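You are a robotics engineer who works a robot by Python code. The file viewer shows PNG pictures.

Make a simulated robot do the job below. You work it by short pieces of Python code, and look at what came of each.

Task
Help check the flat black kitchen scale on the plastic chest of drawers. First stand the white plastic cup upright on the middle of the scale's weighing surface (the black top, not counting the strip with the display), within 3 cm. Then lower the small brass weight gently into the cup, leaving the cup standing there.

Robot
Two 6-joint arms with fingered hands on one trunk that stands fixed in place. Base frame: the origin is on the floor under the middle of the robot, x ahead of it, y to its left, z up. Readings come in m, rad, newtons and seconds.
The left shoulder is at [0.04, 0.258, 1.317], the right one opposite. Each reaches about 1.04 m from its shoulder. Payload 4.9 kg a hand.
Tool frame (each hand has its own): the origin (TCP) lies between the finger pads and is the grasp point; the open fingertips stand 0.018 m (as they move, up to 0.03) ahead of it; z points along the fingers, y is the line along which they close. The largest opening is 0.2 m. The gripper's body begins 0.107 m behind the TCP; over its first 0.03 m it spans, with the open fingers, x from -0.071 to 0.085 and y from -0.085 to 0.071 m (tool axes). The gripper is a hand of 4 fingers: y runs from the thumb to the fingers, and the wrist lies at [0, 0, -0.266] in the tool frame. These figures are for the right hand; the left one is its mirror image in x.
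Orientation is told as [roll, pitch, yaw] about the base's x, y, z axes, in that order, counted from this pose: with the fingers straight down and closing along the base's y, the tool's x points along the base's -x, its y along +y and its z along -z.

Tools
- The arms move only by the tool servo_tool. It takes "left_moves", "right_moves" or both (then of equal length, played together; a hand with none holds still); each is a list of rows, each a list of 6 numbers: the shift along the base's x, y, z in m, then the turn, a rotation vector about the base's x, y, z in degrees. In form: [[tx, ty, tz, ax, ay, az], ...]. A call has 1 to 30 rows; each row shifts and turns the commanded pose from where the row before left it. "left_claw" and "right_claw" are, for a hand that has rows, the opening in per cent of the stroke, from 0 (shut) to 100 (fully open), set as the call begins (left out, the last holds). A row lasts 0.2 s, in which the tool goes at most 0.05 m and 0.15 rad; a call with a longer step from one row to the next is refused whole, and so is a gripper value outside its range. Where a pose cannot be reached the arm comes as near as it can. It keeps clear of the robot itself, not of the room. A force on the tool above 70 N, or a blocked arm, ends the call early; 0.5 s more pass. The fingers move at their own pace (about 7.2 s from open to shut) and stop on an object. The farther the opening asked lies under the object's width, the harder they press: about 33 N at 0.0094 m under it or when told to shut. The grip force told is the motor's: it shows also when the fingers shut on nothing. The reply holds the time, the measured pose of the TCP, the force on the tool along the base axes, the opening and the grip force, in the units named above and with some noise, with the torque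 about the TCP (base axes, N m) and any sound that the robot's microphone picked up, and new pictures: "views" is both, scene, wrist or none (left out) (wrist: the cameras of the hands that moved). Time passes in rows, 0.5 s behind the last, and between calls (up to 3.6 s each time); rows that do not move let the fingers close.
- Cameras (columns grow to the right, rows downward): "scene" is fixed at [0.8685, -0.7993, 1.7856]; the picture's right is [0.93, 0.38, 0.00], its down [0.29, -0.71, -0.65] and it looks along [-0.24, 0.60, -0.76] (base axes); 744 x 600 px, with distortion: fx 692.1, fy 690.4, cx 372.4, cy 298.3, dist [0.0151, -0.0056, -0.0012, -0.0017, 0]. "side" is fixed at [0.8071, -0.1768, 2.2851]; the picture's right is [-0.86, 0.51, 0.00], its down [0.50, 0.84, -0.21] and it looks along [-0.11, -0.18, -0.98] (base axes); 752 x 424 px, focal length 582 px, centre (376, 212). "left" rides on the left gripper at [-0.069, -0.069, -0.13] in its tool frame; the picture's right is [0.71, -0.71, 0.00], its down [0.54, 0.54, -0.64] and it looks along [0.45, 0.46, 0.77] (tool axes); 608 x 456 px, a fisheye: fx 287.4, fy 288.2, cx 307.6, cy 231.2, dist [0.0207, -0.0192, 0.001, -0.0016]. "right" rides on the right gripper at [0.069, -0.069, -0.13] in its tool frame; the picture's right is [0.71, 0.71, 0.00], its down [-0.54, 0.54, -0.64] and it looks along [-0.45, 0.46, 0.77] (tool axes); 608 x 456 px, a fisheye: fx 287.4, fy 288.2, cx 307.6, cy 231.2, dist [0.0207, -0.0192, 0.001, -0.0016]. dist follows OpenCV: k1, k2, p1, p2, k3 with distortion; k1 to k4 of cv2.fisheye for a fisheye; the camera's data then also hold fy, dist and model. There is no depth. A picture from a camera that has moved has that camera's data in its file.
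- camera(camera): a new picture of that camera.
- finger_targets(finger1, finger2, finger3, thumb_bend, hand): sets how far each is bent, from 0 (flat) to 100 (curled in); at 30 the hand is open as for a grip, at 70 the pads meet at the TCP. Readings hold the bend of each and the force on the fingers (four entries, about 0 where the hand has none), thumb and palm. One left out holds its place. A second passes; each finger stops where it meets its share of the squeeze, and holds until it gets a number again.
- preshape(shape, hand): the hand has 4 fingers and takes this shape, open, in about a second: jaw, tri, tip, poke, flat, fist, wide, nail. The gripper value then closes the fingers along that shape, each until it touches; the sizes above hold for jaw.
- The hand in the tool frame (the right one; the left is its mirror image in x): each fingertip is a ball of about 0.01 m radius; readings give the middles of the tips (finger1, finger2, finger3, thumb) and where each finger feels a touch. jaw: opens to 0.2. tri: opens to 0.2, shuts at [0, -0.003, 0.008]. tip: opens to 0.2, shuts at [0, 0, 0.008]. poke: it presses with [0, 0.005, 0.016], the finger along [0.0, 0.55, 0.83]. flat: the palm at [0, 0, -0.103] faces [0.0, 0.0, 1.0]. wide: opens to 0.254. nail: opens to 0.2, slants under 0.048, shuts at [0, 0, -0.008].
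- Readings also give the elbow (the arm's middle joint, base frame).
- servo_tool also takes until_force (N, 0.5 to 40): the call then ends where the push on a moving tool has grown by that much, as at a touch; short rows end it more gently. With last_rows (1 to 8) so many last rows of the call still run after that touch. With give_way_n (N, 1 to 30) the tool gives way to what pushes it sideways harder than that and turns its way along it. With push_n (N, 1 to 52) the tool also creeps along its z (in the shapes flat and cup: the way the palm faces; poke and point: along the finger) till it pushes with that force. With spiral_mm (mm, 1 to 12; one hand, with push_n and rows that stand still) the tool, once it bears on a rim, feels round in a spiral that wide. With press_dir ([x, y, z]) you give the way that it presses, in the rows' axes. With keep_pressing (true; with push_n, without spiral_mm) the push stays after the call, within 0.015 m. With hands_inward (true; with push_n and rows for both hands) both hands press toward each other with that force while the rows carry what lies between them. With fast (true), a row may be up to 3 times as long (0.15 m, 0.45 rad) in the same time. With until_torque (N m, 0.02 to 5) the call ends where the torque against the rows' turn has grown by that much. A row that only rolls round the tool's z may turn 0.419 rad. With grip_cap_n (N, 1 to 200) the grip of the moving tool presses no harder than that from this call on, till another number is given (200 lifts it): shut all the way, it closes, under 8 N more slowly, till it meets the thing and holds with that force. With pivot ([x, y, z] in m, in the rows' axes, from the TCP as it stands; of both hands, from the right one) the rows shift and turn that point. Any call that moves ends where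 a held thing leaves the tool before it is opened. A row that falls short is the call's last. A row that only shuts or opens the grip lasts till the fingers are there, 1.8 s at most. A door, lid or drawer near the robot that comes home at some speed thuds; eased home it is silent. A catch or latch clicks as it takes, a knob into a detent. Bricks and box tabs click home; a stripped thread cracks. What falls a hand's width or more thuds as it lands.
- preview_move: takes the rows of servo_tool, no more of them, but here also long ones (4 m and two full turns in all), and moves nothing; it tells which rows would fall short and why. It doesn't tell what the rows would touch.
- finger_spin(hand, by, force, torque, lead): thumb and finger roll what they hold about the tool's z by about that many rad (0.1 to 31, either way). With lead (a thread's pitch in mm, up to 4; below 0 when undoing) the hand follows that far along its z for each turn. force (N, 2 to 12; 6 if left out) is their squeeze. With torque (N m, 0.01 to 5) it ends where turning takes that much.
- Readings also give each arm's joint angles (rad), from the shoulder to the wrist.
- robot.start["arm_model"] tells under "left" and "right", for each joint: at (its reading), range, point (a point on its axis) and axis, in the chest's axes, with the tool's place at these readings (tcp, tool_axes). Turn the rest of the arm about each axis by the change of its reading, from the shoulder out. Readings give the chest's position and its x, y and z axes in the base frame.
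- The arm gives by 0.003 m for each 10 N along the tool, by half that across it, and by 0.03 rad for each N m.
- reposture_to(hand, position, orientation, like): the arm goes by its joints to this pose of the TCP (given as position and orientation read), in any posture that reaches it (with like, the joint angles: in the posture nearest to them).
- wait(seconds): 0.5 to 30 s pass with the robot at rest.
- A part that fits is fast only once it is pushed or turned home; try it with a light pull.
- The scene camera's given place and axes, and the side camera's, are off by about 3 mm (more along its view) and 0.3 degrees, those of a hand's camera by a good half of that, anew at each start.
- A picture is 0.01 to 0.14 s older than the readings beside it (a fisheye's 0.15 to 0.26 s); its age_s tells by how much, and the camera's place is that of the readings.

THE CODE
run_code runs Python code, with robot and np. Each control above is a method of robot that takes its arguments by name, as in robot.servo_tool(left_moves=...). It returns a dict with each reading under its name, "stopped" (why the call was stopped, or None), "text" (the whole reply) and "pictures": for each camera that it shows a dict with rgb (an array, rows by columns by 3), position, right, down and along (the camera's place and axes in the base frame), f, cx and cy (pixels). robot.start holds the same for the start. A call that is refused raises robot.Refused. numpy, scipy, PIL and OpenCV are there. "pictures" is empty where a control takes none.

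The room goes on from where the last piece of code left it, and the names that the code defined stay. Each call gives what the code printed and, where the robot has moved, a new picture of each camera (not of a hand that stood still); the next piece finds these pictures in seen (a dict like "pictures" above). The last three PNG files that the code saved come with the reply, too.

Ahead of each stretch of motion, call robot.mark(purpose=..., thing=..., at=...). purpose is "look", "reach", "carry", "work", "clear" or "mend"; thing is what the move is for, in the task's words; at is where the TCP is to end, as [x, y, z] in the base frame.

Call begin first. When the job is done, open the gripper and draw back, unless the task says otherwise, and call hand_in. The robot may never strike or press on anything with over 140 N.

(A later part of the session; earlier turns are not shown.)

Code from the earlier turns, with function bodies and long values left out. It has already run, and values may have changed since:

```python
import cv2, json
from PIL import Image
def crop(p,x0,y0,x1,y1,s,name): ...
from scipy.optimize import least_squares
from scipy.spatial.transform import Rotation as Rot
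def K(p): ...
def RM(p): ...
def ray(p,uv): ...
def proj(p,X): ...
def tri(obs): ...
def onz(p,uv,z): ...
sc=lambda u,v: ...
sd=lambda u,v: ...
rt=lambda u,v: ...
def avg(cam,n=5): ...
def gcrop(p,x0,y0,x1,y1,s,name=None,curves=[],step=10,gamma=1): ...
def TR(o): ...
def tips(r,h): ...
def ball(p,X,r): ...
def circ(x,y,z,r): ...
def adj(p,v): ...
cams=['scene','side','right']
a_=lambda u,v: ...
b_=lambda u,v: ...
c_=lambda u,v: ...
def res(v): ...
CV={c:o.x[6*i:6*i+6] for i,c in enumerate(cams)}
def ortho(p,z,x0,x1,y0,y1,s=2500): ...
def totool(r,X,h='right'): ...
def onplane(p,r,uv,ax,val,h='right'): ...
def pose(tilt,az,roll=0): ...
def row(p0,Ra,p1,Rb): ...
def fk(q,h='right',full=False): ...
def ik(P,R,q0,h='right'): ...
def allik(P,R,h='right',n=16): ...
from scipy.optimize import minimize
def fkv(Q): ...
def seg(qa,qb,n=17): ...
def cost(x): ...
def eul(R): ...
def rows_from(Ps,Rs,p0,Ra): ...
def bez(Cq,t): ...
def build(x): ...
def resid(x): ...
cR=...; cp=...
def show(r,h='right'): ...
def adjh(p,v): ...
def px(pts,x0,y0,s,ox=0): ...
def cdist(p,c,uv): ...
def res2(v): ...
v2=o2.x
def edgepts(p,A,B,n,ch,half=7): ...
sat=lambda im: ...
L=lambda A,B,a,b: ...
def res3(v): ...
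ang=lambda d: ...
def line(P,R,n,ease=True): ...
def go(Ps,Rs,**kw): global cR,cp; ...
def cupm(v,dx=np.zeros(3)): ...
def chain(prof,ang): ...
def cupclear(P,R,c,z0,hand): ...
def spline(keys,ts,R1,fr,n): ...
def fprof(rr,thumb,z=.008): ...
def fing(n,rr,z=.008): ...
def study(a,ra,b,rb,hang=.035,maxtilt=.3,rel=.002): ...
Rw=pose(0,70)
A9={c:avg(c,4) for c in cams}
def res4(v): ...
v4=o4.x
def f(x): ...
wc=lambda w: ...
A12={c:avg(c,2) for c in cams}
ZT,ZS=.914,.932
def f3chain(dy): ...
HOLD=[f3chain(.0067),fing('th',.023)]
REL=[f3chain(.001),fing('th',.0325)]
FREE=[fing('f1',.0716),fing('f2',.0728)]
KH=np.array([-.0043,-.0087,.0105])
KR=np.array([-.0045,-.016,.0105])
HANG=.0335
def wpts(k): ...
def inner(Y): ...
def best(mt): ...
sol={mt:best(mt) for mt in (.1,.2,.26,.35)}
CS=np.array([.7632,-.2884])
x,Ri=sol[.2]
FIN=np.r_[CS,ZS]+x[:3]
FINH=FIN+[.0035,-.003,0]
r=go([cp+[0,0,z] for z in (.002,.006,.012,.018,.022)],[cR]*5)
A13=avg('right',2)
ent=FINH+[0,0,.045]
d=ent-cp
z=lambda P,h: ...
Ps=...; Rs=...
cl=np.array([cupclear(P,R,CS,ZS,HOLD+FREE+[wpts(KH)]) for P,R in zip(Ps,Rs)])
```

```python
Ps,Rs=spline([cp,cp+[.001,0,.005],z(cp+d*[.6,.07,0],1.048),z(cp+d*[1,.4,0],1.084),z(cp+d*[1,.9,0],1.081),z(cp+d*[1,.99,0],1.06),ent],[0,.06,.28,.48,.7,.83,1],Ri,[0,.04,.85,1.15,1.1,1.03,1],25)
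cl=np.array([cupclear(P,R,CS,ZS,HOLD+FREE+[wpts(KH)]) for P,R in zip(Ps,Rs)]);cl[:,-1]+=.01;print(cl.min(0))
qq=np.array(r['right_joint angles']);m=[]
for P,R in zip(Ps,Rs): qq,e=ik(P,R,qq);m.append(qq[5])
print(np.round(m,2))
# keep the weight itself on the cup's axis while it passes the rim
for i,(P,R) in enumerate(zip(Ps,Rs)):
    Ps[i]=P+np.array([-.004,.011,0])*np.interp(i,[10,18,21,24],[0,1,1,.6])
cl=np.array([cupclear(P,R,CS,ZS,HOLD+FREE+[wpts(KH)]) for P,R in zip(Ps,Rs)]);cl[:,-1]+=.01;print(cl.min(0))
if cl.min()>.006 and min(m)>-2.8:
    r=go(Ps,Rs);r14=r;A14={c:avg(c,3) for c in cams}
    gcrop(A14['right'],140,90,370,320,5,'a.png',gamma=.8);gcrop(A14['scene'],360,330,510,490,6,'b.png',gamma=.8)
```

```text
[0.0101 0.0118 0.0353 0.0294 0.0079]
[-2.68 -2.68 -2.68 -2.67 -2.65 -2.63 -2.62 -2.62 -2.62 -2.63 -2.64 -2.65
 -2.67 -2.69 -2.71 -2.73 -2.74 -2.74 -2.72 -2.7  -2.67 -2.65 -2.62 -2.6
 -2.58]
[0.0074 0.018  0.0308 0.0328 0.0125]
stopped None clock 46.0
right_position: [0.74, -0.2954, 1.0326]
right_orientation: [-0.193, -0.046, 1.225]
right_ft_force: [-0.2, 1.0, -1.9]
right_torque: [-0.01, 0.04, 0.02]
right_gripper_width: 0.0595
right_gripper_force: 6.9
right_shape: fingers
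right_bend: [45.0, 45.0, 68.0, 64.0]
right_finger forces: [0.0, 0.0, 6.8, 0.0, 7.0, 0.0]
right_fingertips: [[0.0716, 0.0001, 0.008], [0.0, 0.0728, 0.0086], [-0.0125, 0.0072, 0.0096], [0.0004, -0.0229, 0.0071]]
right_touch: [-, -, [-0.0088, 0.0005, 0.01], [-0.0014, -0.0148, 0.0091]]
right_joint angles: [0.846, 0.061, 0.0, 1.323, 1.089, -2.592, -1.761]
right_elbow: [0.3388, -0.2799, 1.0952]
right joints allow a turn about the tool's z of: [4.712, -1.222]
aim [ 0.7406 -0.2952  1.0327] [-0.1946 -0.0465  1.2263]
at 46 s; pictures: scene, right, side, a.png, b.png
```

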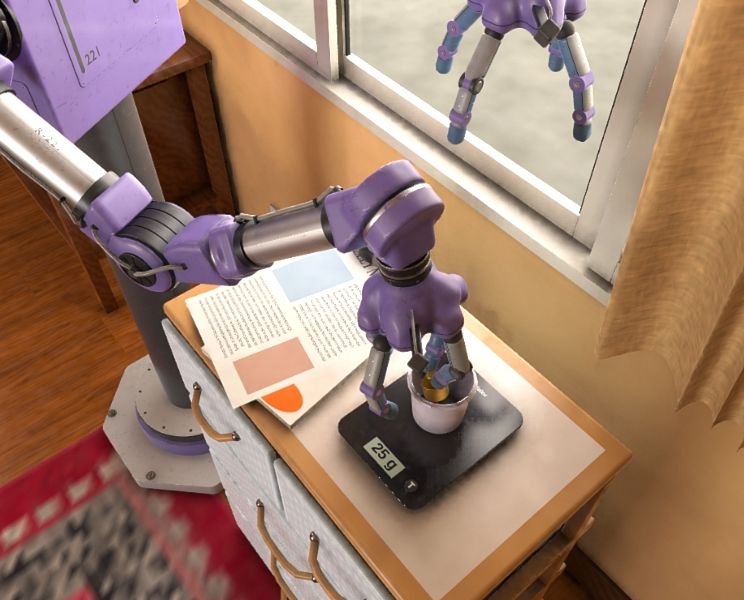

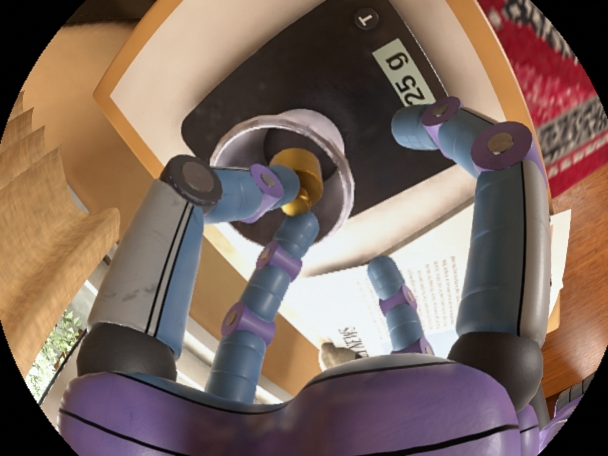

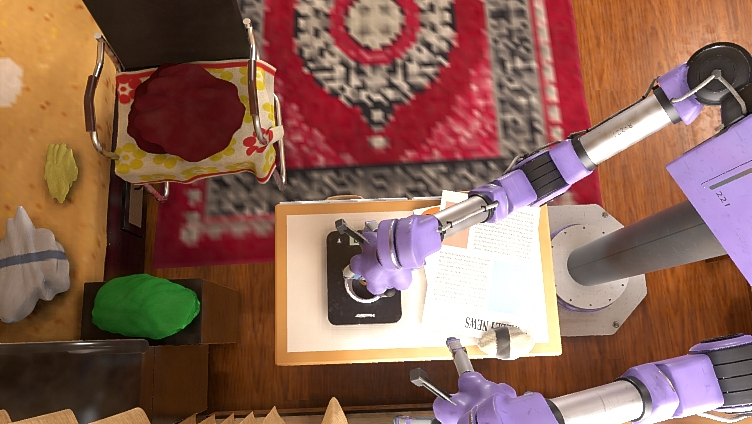

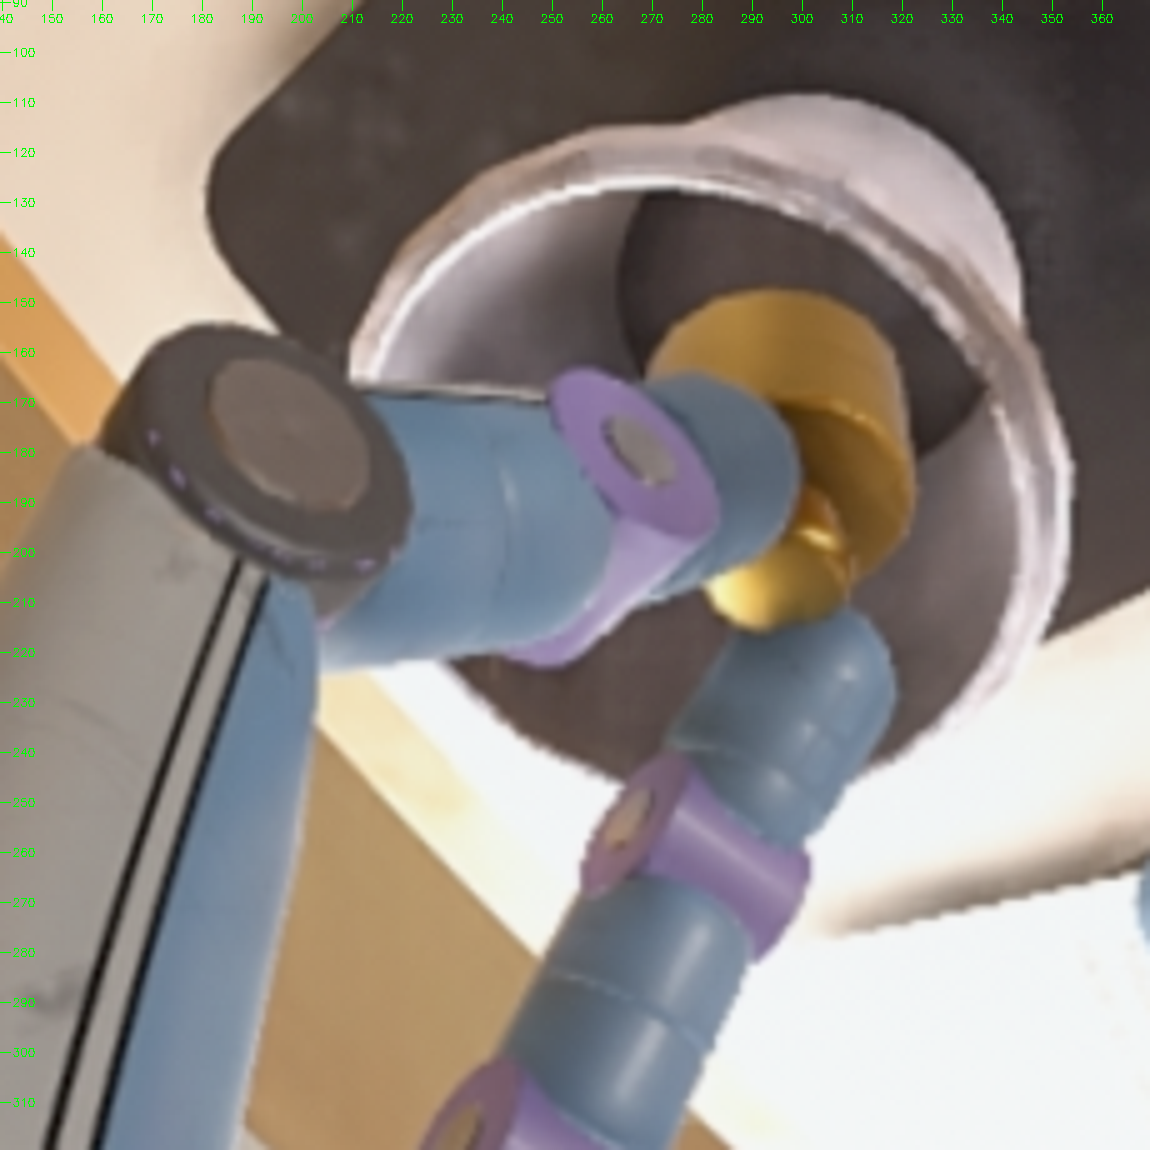

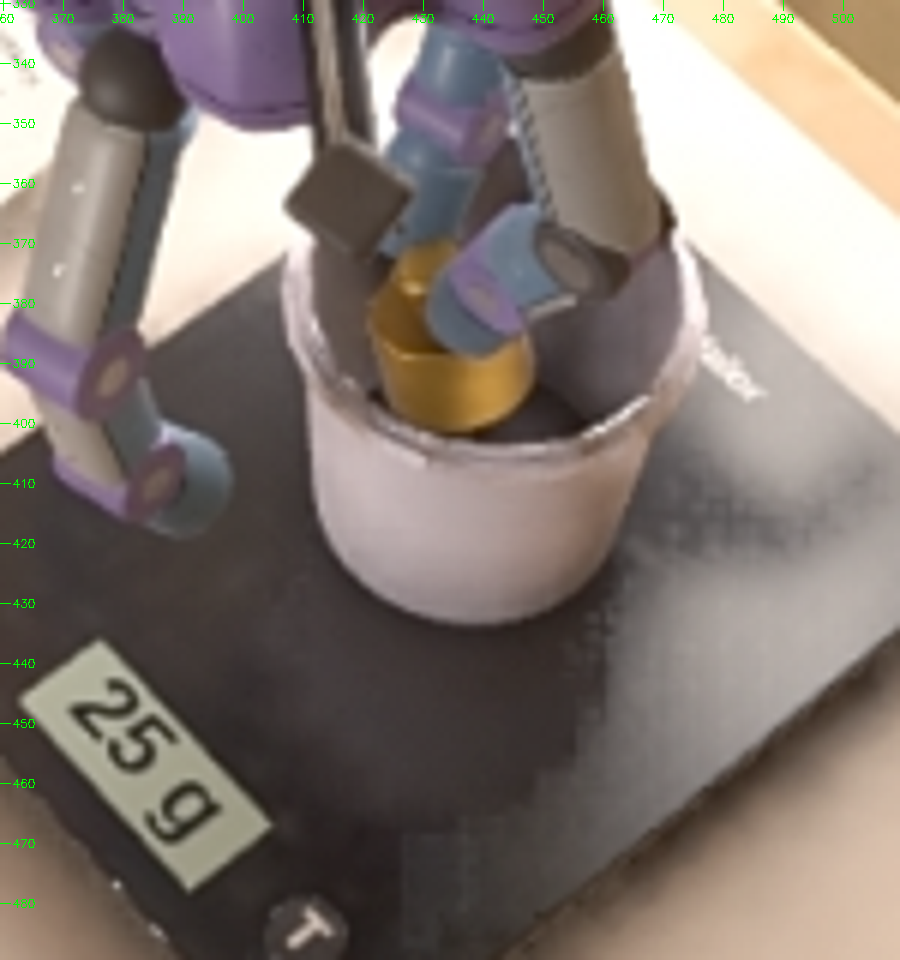

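```python
rim_h=px([(378,365),(420,290),(490,228),(570,192),(660,182),(760,195),(850,235),(930,300),(990,385),(1020,470),(1022,560),(995,660),(940,735),(880,772),(600,782),(530,745),(470,693)],140,90,5)
fl_h=px([(645,197),(622,240),(617,290),(635,350),(935,448),(975,405)],140,90,5)
bot_h=px([(720,112),(800,92),(880,105),(960,160),(1010,240),(1023,300)],140,90,5)
for nm,v in [('raw',np.zeros(18)),('v2',v2),('v4',v4)]:
    H=adjh(A14['right'],v[12:18])
    o=least_squares(lambda x:cdist(H,(x[0],x[1],x[2],.0415),rim_h),[*CS,1.017],x_scale=.002)
    o_=least_squares(lambda x:np.r_[cdist(H,(x[0],x[1],x[2],.0334),fl_h),cdist(H,(x[0],x[1],x[3],.0362),bot_h)],[*CS,.935,.932],x_scale=.002)
    print(nm,'rim',o.x,np.abs(o.fun).mean(),'floor',o_.x,np.abs(o_.fun).mean())
    print('   th',onplane(H,r14,px([(641,450)],140,90,5)[0],0,.0125),onplane(H,r14,px([(290,433)],140,90,5)[0],0,.0135),'f3',onplane(H,r14,px([(628,817)],140,90,5)[0],1,.006-.0125))
H=adjh(A14['right'],v2[12:18]);Cs=adj(A14['scene'],CV['scene']);P,R=np.array(r14['right_position']),TR(r14['right_orientation'])
HOLD=[f3chain(.007),fing('th',.0225,.0075)];HOLD[0][:,0]-=.002*np.clip((HOLD[0][:,2]+.05)/.058,0,1);HOLD[0][:,2]+=.001
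KH=np.array([-.005,-.0073,.0095])
def wcirc(k,rv):
    Rr=Rot.from_rotvec(rv).as_matrix();return [k+circ(0,0,h,rr)@Rr.T for h,rr in [(HANG,.0168),(HANG-.022,.0169),(0,.0087)]]
cur=[c@R.T+P for c in wcirc(KH,[.1,-.02,0])+HOLD]+[circ(*CS,1.017,.0415)]
gcrop(H,140,90,370,320,5,'a.png',cur);gcrop(Cs,400,335,490,440,9,'b.png',cur)
```

```text
raw rim [ 0.7631 -0.2924  1.0215] 0.31762357195362834 floor [ 0.7636 -0.2928  0.9381  0.9369] 0.32680066932965246
   th [ 0.0125 -0.0379 -0.0188] [ 0.0135 -0.0647 -0.0495] f3 [-0.0283 -0.0065 -0.0124]
v2 rim [ 0.7633 -0.2884  1.0174] 0.28240345627017116 floor [ 0.7638 -0.2892  0.9342  0.9333] 0.32751581713856986
   th [ 0.0125 -0.0381 -0.0226] [ 0.0135 -0.063  -0.0516] f3 [-0.0289 -0.0065 -0.0122]
v4 rim [ 0.7633 -0.2891  1.0147] 0.29677074462397013 floor [ 0.7637 -0.2897  0.9315  0.9305] 0.32775475028057743
   th [ 0.0125 -0.0374 -0.0183] [ 0.0135 -0.0627 -0.0476] f3 [-0.0277 -0.0065 -0.0101]
at 46 s; pictures: a.png, b.png
```

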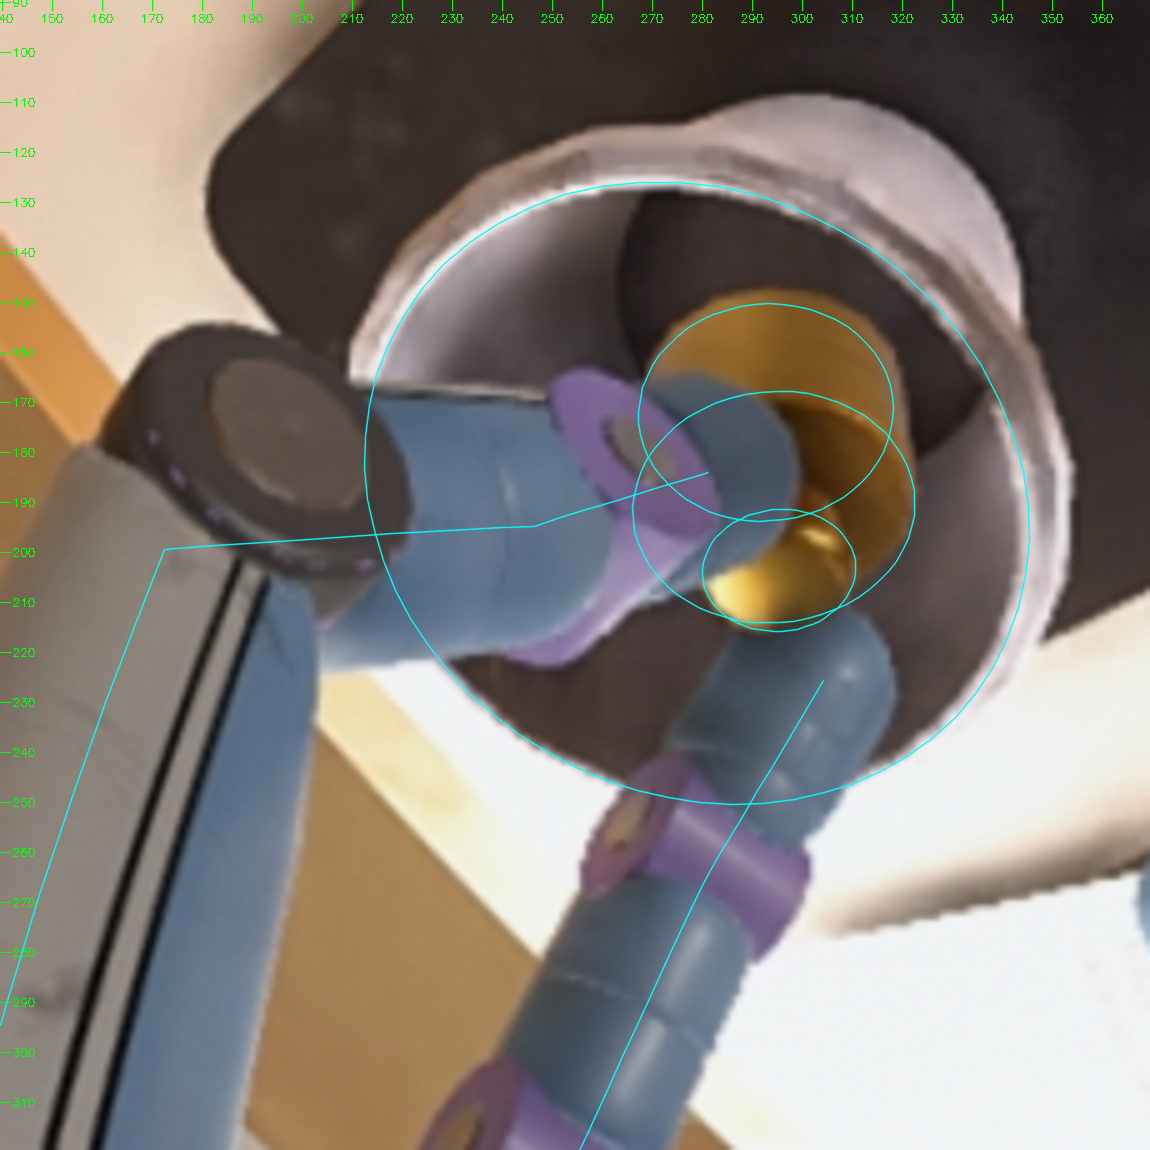

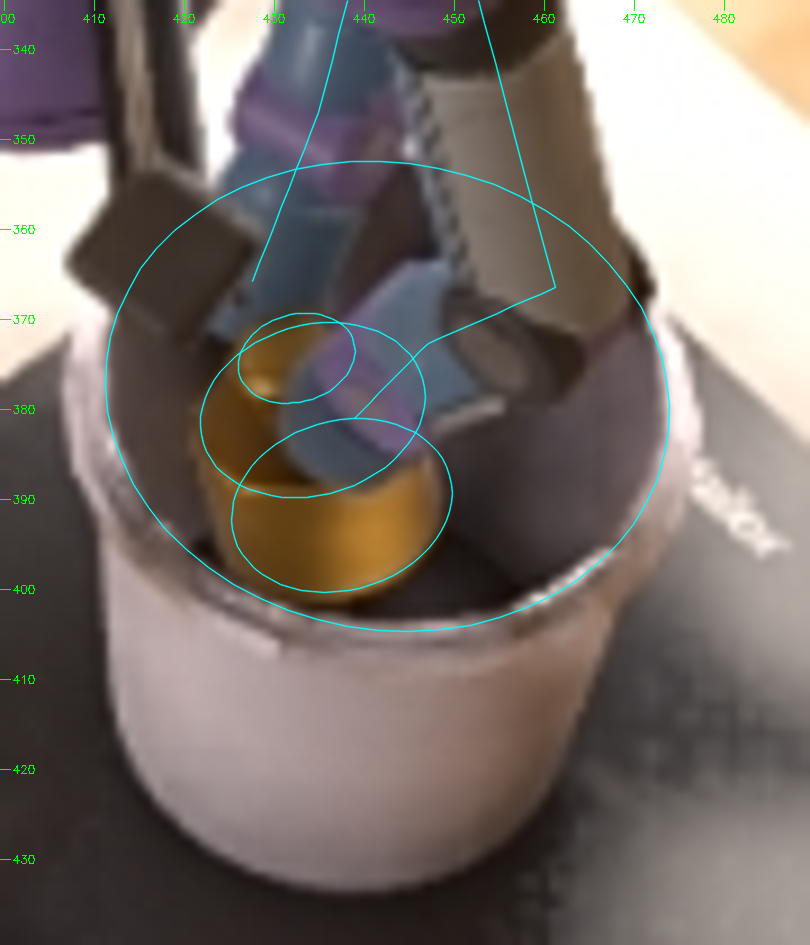

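```python
CS=np.array([.7633,-.2888]);C0=np.r_[CS,ZS]
WH=np.concatenate(wcirc(KH,[.1,.03,0])[:2])[::3];WR=np.concatenate(wcirc(KR,[.1,.03,0])[:2])[::3]
def centre(zz,R,F,Wq):
    def c(x):
        T=lambda X:X@R.T+np.r_[x[:2],zz-ZS]
        return np.array([inner(T(F[0])).min()-.0095,inner(T(F[1])).min()-.0095,inner(T(Wq)).min()-.001])
    o=minimize(lambda x:-x[2],[-.02,-.01,0],constraints=dict(type='ineq',fun=lambda x:c(x)-x[2]),method='SLSQP',options=dict(ftol=1e-9))
    return np.r_[CS+o.x[:2],zz],c(o.x)
for tl2 in (.12,.16,.2):
    R=Rot.from_rotvec([0,-tl2,0]).as_matrix()@Rw
    for zz in (.99,.986): print(tl2,centre(zz,R,HOLD,WH),centre(zz,R,REL,WR),'gap',((WH@R.T)[:20,2].mean()+zz-.9345).round(4),((WH@R.T)[:,2].min()+zz-.9345).round(4))
Ri=Rot.from_rotvec([0,-.16,0]).as_matrix()@Rw
Pa,_=centre(.998,Ri,HOLD,WH);Pb,cb=centre(.9895,Ri,HOLD,WH)
P1,R1=line(Pa,Ri,8,False);Ps=P1+[Pa+(Pb-Pa)*s for s in np.linspace(0,1,6)[1:]];Rs=R1+[Ri]*5
robot.mark(purpose='carry',thing='small brass weight',at=Pb.tolist())
if cb.min()>0:
    r=go(Ps,Rs,until_force=1.2);r15=r;A15={c:avg(c,3) for c in cams}
    gcrop(A15['right'],140,110,390,340,5,'a.png',gamma=.8);gcrop(adj(A15['scene'],CV['scene']),360,330,510,490,6,'b.png',[circ(*CS,1.017,.0415)],gamma=.8)
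```

```text
0.12 (array([ 0.7418, -0.3005,  0.99  ]), array([0.0008, 0.0008, 0.0044])) (array([ 0.7368, -0.2977,  0.99  ]), array([-0.0001, -0.0001,  0.0047])) gap 0.0144 0.0108
0.12 (array([ 0.7405, -0.301 ,  0.986 ]), array([-0.0007, -0.0007,  0.0032])) (array([ 0.7355, -0.2982,  0.986 ]), array([-0.0016, -0.0016,  0.0036])) gap 0.0104 0.0068
0.16 (array([ 0.7438, -0.3005,  0.99  ]), array([0.0012, 0.0012, 0.0056])) (array([ 0.7383, -0.2981,  0.99  ]), array([0.0005, 0.0005, 0.0047])) gap 0.015 0.0109
0.16 (array([ 0.7426, -0.3008,  0.986 ]), array([-0.0004, -0.0004,  0.0047])) (array([ 0.7377, -0.2983,  0.986 ]), array([-0.001 , -0.001 ,  0.0042])) gap 0.011 0.0069
0.2 (array([ 0.7452, -0.3007,  0.99  ]), array([0.0015, 0.0015, 0.0056])) (array([ 0.7401, -0.298 ,  0.99  ]), array([0.0008, 0.0008, 0.0043])) gap 0.0158 0.011
0.2 (array([ 0.7442, -0.3011,  0.986 ]), array([-0.    , -0.    ,  0.0048])) (array([ 0.7392, -0.2985,  0.986 ]), array([-0.0007, -0.0007,  0.0038])) gap 0.0118 0.007
stopped stopped in row 10 (right hand): the force on the tool changed by as much as was asked; the commanded pose now lies on the row's line, as far along as the tool got clock 48.5
right_position: [0.7454, -0.2998, 0.9966]
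right_orientation: [-0.153, -0.051, 1.223]
right_ft_force: [-0.3, -0.1, -1.3]
right_torque: [0.04, 0.05, -0.03]
right_gripper_width: 0.0594
right_gripper_force: 7.8
right_shape: fingers
right_bend: [45.0, 45.0, 68.0, 64.0]
right_finger forces: [0.1, 0.0, 7.1, 0.0, 7.8, 0.1]
right_fingertips: [[0.0716, 0.0001, 0.008], [0.0, 0.0728, 0.0086], [-0.0129, 0.0071, 0.0104], [-0.0004, -0.0213, 0.0068]]
right_touch: [-, -, [-0.0091, 0.0011, 0.0099], [-0.0011, -0.0148, 0.0093]]
right_joint angles: [0.843, 0.077, 0.0, 1.237, 1.033, -2.485, -1.845]
right_elbow: [0.3399, -0.2886, 1.095]
right joints allow a turn about the tool's z of: [4.712, -1.047]
stopped in row 10 (right hand): the force on the tool changed by as much as was asked; the commanded pose now lies on the row's line, as far along as the tool got
aim [ 0.7454 -0.2998  0.9966] [-0.153 -0.051  1.223]
at 48 s; pictures: scene, right, side, a.png, b.png
```

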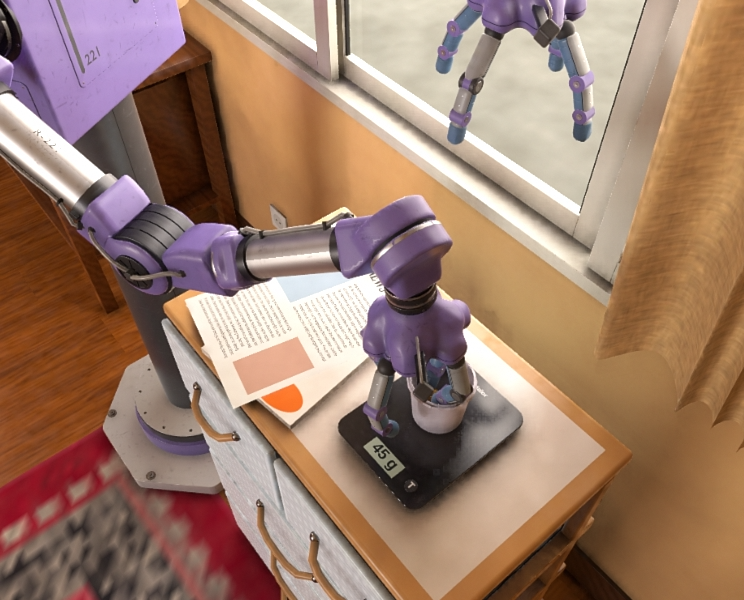

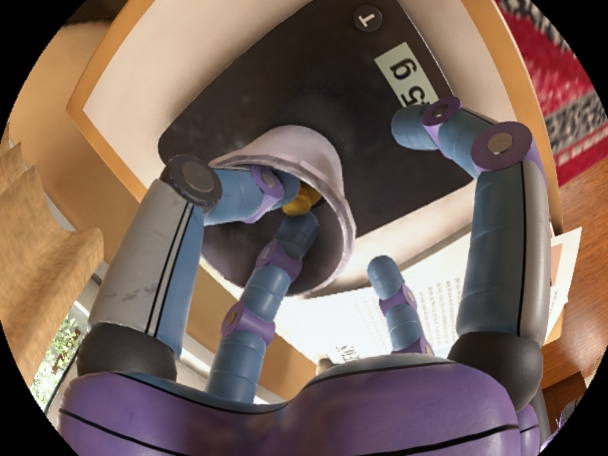

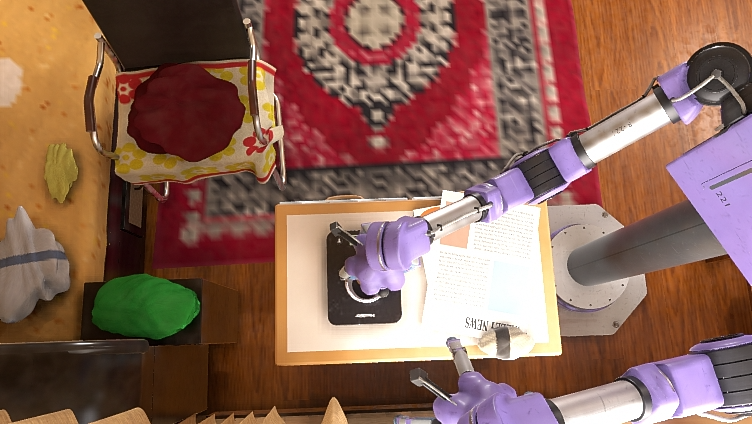

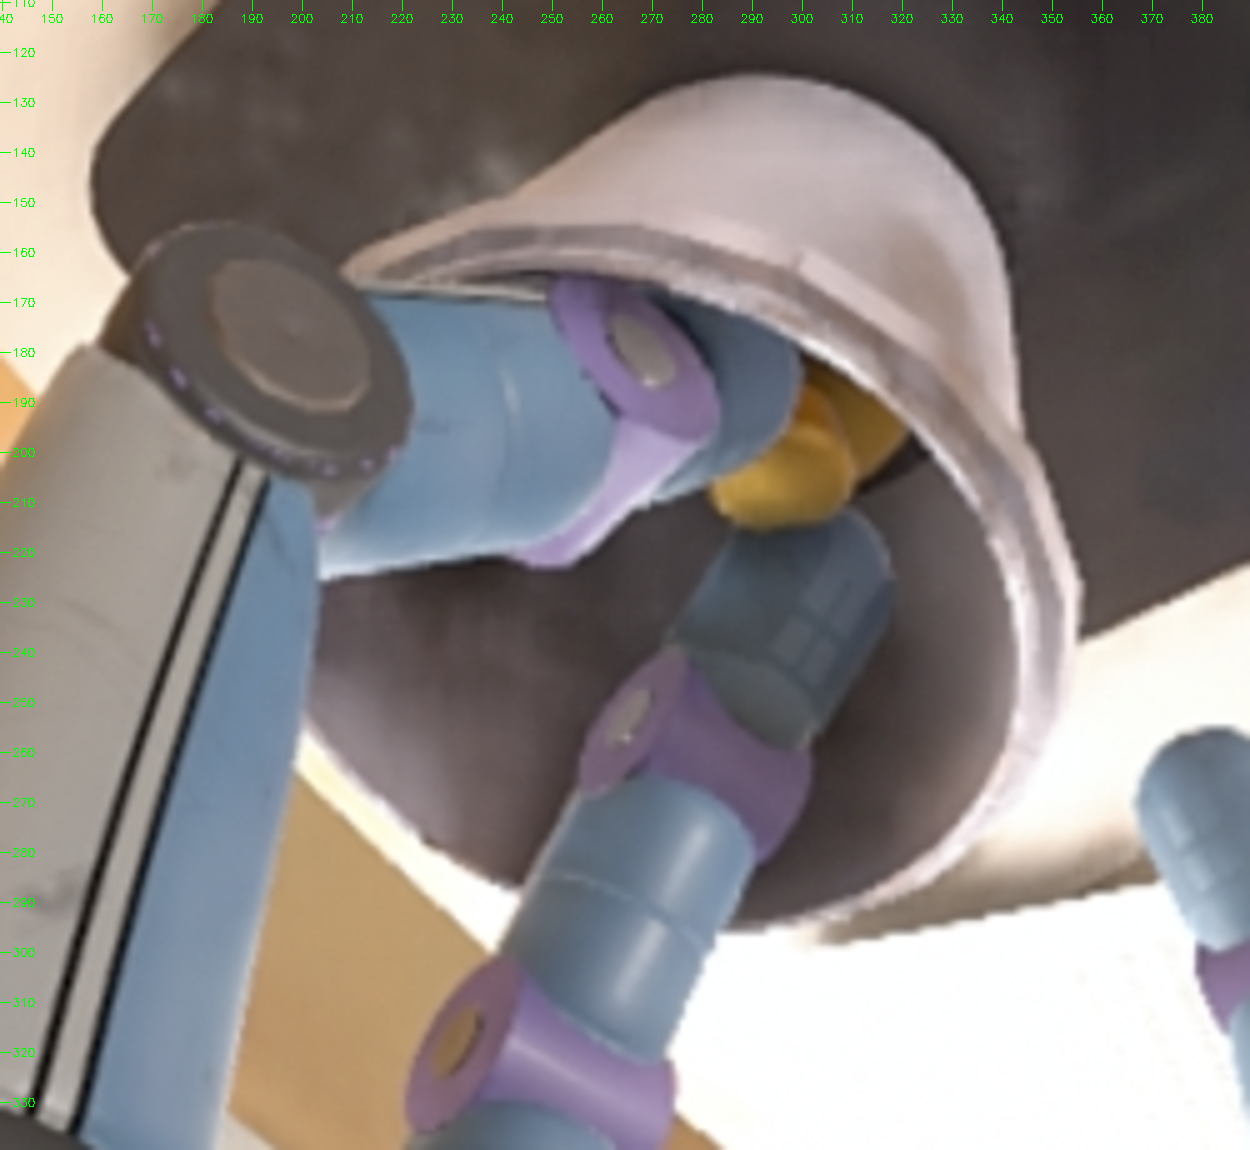

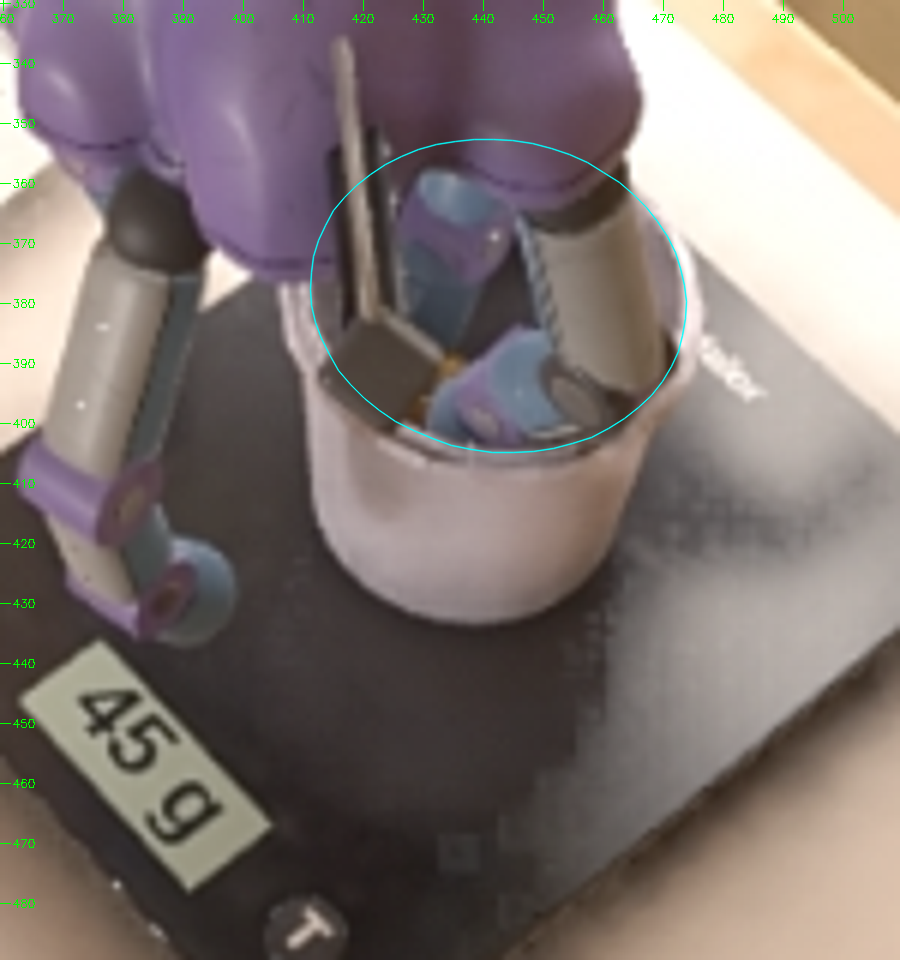

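```python
H=adjh(A15['right'],v2[12:18]);P,R=np.array(r15['right_position']),TR(r15['right_orientation'])
rim2=px([(480,272),(600,268),(700,292),(800,345),(900,415),(975,505),(1015,620),(1015,720),(975,820),(890,890),(780,927),(500,888),(400,822),(320,735)],140,110,5)
bot2=px([(680,95),(780,73),(870,95),(950,150),(1000,235)],140,110,5)
o=least_squares(lambda x:cdist(H,(x[0],x[1],x[2],.0415),rim2),[*CS,1.017],x_scale=.002);print(o.x,np.abs(o.fun).mean())
o_=least_squares(lambda x:cdist(H,(x[0],x[1],.9333,.0362),bot2),[*CS],x_scale=.002);print(o_.x,np.abs(o_.fun).mean())
for c in HOLD:
    Y=c@R.T+P-C0;i=inner(Y).argmin();print(inner(Y).min(),Y[i],c[i])
print('w',inner(WH@R.T+P-C0).min())
Cd=adj(A15['side'],CV['side'])
Image.fromarray(np.hstack([gcrop(A14['side'],338,258,398,310,12),gcrop(Cd,338,258,398,310,12,None,[c@R.T+P for c in HOLD])])).save('a.png')
Image.fromarray(np.hstack([gcrop(A14['scene'],402,350,482,440,9,gamma=.7),gcrop(A15['scene'],402,350,482,440,9,gamma=.7)])).save('b.png')
L=avg('left',3);print(proj(L,np.r_[CS,1.017]));Image.fromarray(L['rgb']).save('c.png')
```

```text
[ 0.764  -0.2866  1.0173] 0.7158275625769542
[ 0.7626 -0.2881] 0.5980616818358786
0.013016437806151275 [-0.0143  0.0248  0.0903] [-0.0362  0.0051 -0.025 ]
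0.013229403841931085 [ 0.0141 -0.0239  0.0887] [ 0.     -0.0378 -0.0186]
w 0.007724825578082441
[[387.4012 -86.4529]]
at 48 s; pictures: a.png, b.png, c.png
```

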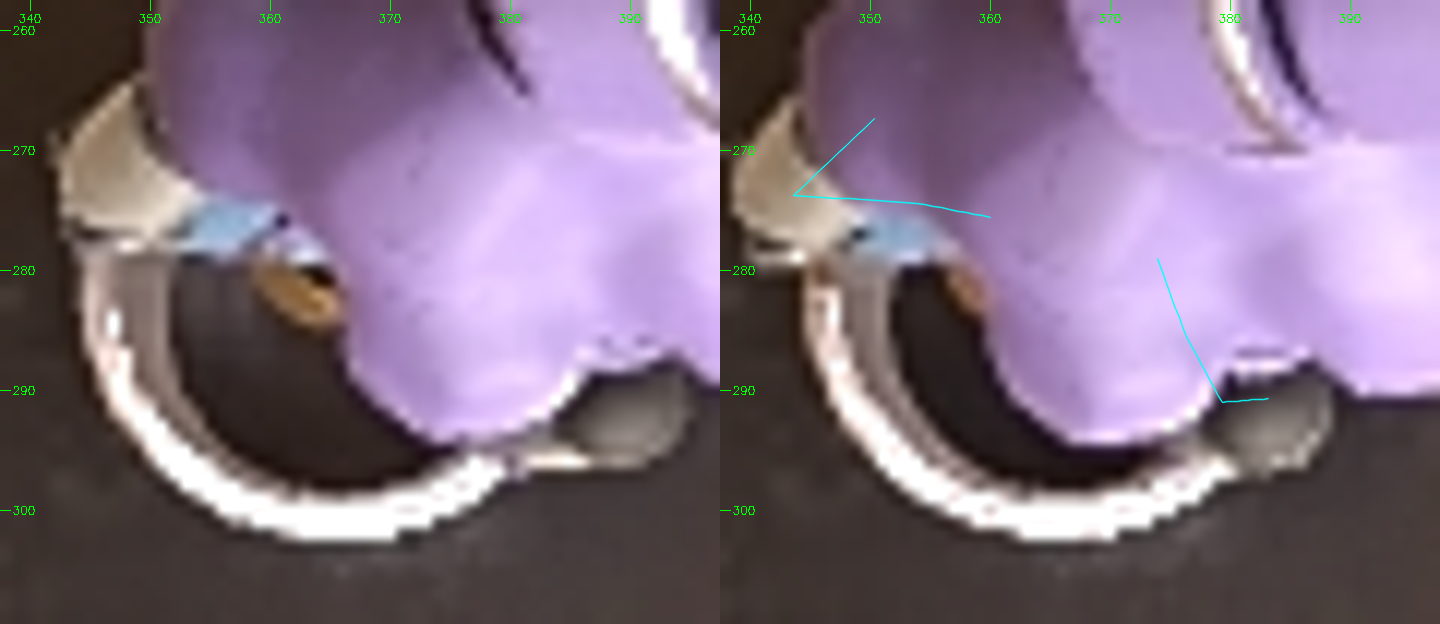

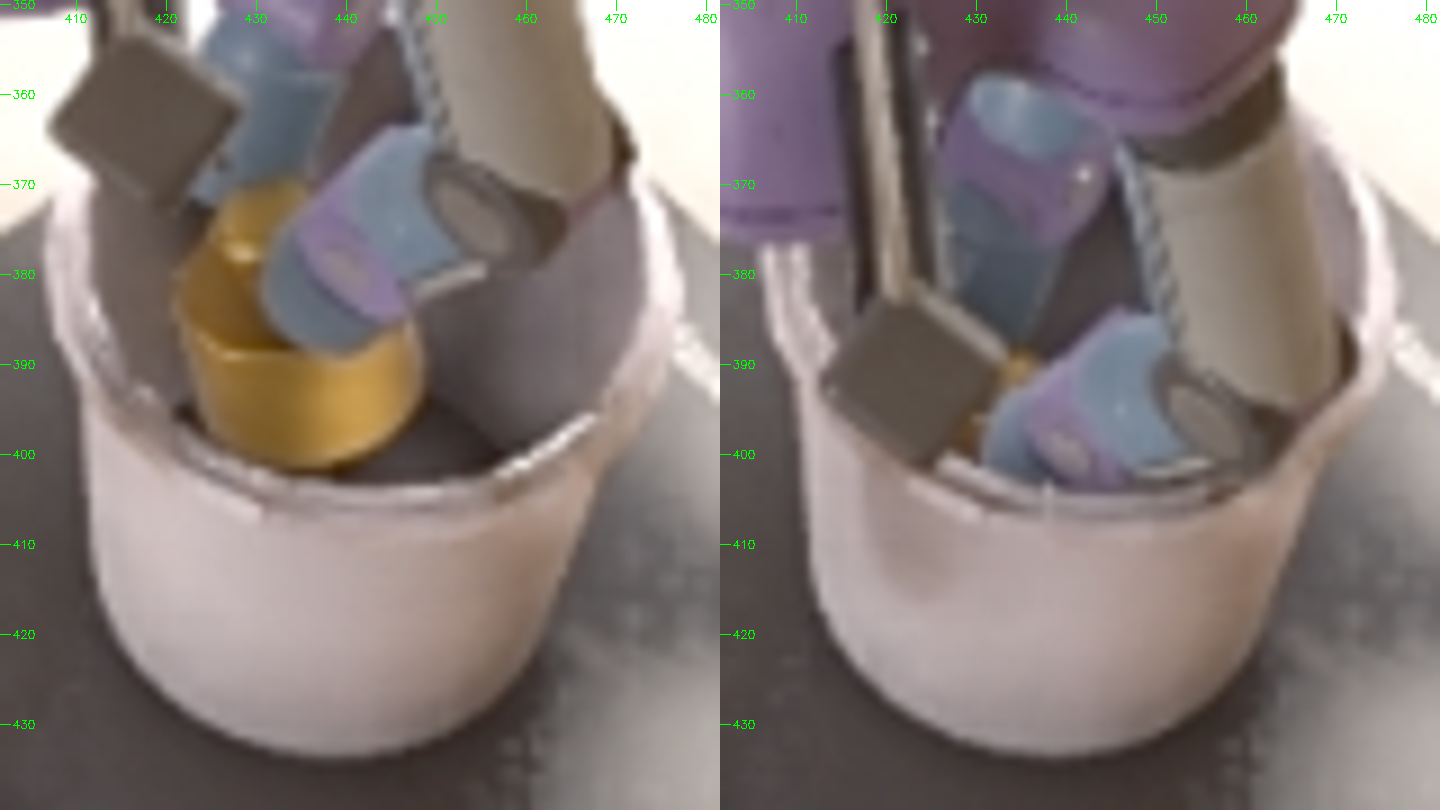

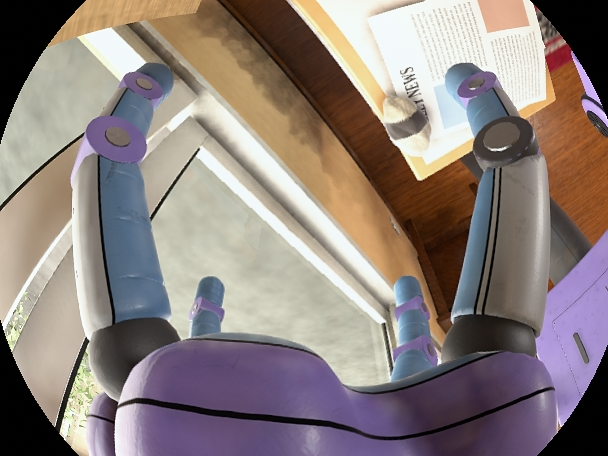

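```python
def shift(a,b,x0,y0,x1,y1):
    g=lambda p:cv2.cvtColor(p['rgb'],cv2.COLOR_RGB2GRAY).astype(np.float32)[y0:y1,x0:x1]
    try: return cv2.findTransformECC(g(a),g(b),np.eye(2,3,dtype=np.float32),cv2.MOTION_TRANSLATION,(3,100,1e-5),None,1)[1][:,2]
    except Exception as e: return None
print('scene rim right',shift(A14['scene'],A15['scene'],470,366,482,388),'left',shift(A14['scene'],A15['scene'],400,379,413,400),'bottom',shift(A14['scene'],A15['scene'],410,415,465,438))
print('side rim',shift(A14['side'],A15['side'],341,286,361,306))
CS2=np.array([.7637,-.2875])
def best2(F,Wq,mt,rad=.0118):
    def con(x):
        R=Rot.from_rotvec([x[3],x[4],0]).as_matrix()@Rw;T=lambda X:X@R.T+x[:3]
        return np.r_[inner(T(np.concatenate(F)))-rad,inner(T(Wq))-.002,T(np.concatenate(FREE))[:,2]-.02,mt**2-x[3]**2-x[4]**2]
    hz=lambda x:(Wq@(Rot.from_rotvec([x[3],x[4],0]).as_matrix()@Rw).T)[:20,2]+x[2]-.0025
    o=minimize(lambda x:5*(hz(x).min()+hz(x).mean()),[-.02,-.01,.075,0,-.1],constraints=dict(type='ineq',fun=lambda x:10*con(x)),method='SLSQP');print(mt,o.x,hz(o.x).mean().round(4),hz(o.x).min().round(4))
for mt in (.16,.3,.5): best2(HOLD,WH,mt);best2(REL,WR,mt)
```

```text
scene rim right [-0.3007  0.4116] left [-0.3265  0.5686] bottom [-0.2734  0.0608]
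side rim [ 0.2463 -0.0704]
0.16 [-0.0193 -0.0115  0.0606  0.0046 -0.1599] 0.0176 0.0135
0.16 [-0.0239 -0.0067  0.0629  0.0492 -0.1522] 0.0199 0.016
0.3 [-0.0152 -0.0092  0.0575  0.0834 -0.2882] 0.0173 0.0113
0.3 [-0.0208 -0.0045  0.0598  0.1337 -0.2686] 0.0201 0.0143
0.5 [-0.0137 -0.0082  0.0566  0.1116 -0.3335] 0.0176 0.0109
0.5 [-0.0204 -0.0042  0.0595  0.1421 -0.2804] 0.0202 0.0141
at 48 s; pictures: none, as the robot has not moved
```

```python
CS=CS2.copy();Rj=Rot.from_rotvec([.08,-.25,0]).as_matrix()@Rw
Ph,ch=centre(.991,Rj,HOLD,WH);Pr,cr=centre(.992,Rj,REL,WR);print(Ph,ch-.0023,Pr,cr-.0023)
tgt=Ph+.3*(Pr-Ph)
robot.mark(purpose='carry',thing='small brass weight',at=Pr.tolist())
Ps,Rs=spline([cp,np.r_[cp[:2]+.8*(tgt-cp)[:2],cp[2]-.001],tgt],[0,.55,1],Rj,[0,.8,1],8)
r=go(Ps,Rs,until_force=2,grip_cap_n=5);r16=r;A16={c:avg(c,3) for c in cams}
def cupshift(A): print('scene rim right',shift(A14['scene'],A['scene'],470,366,482,388),'left',shift(A14['scene'],A['scene'],400,384,412,400),'bottom',shift(A14['scene'],A['scene'],410,415,465,438),'side rim',shift(A14['side'],A['side'],341,286,361,306))
cupshift(A16)
gcrop(A16['right'],140,110,390,340,5,'a.png',gamma=.8);gcrop(A16['scene'],360,330,510,490,6,'b.png',gamma=.8)
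```

```text
[ 0.7475 -0.2966  0.991 ] [0.0002 0.0002 0.0078] [ 0.7423 -0.2937  0.992 ] [-0.0002 -0.0002  0.0057]
stopped stopped in row 7 (right hand): the held thing left the tool; the commanded pose is now the measured one clock 50.2
right_position: [0.7451, -0.2969, 0.9937]
right_orientation: [-0.205, -0.16, 1.237]
right_ft_force: [0.2, 0.1, -0.3]
right_torque: [0.03, -0.02, -0.04]
right_gripper_width: 0.0582
right_gripper_force: 0.5
right_shape: fingers
right_bend: [45.0, 45.0, 70.0, 65.0]
right_finger forces: [0.1, 0.1, 0.4, 0.0, 0.0, 0.1]
right_fingertips: [[0.0716, 0.0001, 0.008], [0.0, 0.0728, 0.0086], [-0.0088, 0.0025, 0.0085], [0.0002, -0.0163, 0.0052]]
right_touch: [-, -, [-0.0385, 0.0114, -0.021], -]
right_joint angles: [0.777, 0.119, 0.0, 1.33, 1.08, -2.374, -1.895]
right_elbow: [0.3214, -0.3043, 1.0762]
right joints allow a turn about the tool's z of: [4.887, -1.047]
stopped in row 7 (right hand): the held thing left the tool; the commanded pose is now the measured one
aim [ 0.7451 -0.2969  0.9937] [-0.205 -0.16   1.237]
scene rim right [0.9731 1.8173] left None bottom [1.0824 1.7225] side rim [-1.2466 -0.0991]
at 50 s; pictures: scene, right, side, a.png, b.png
```

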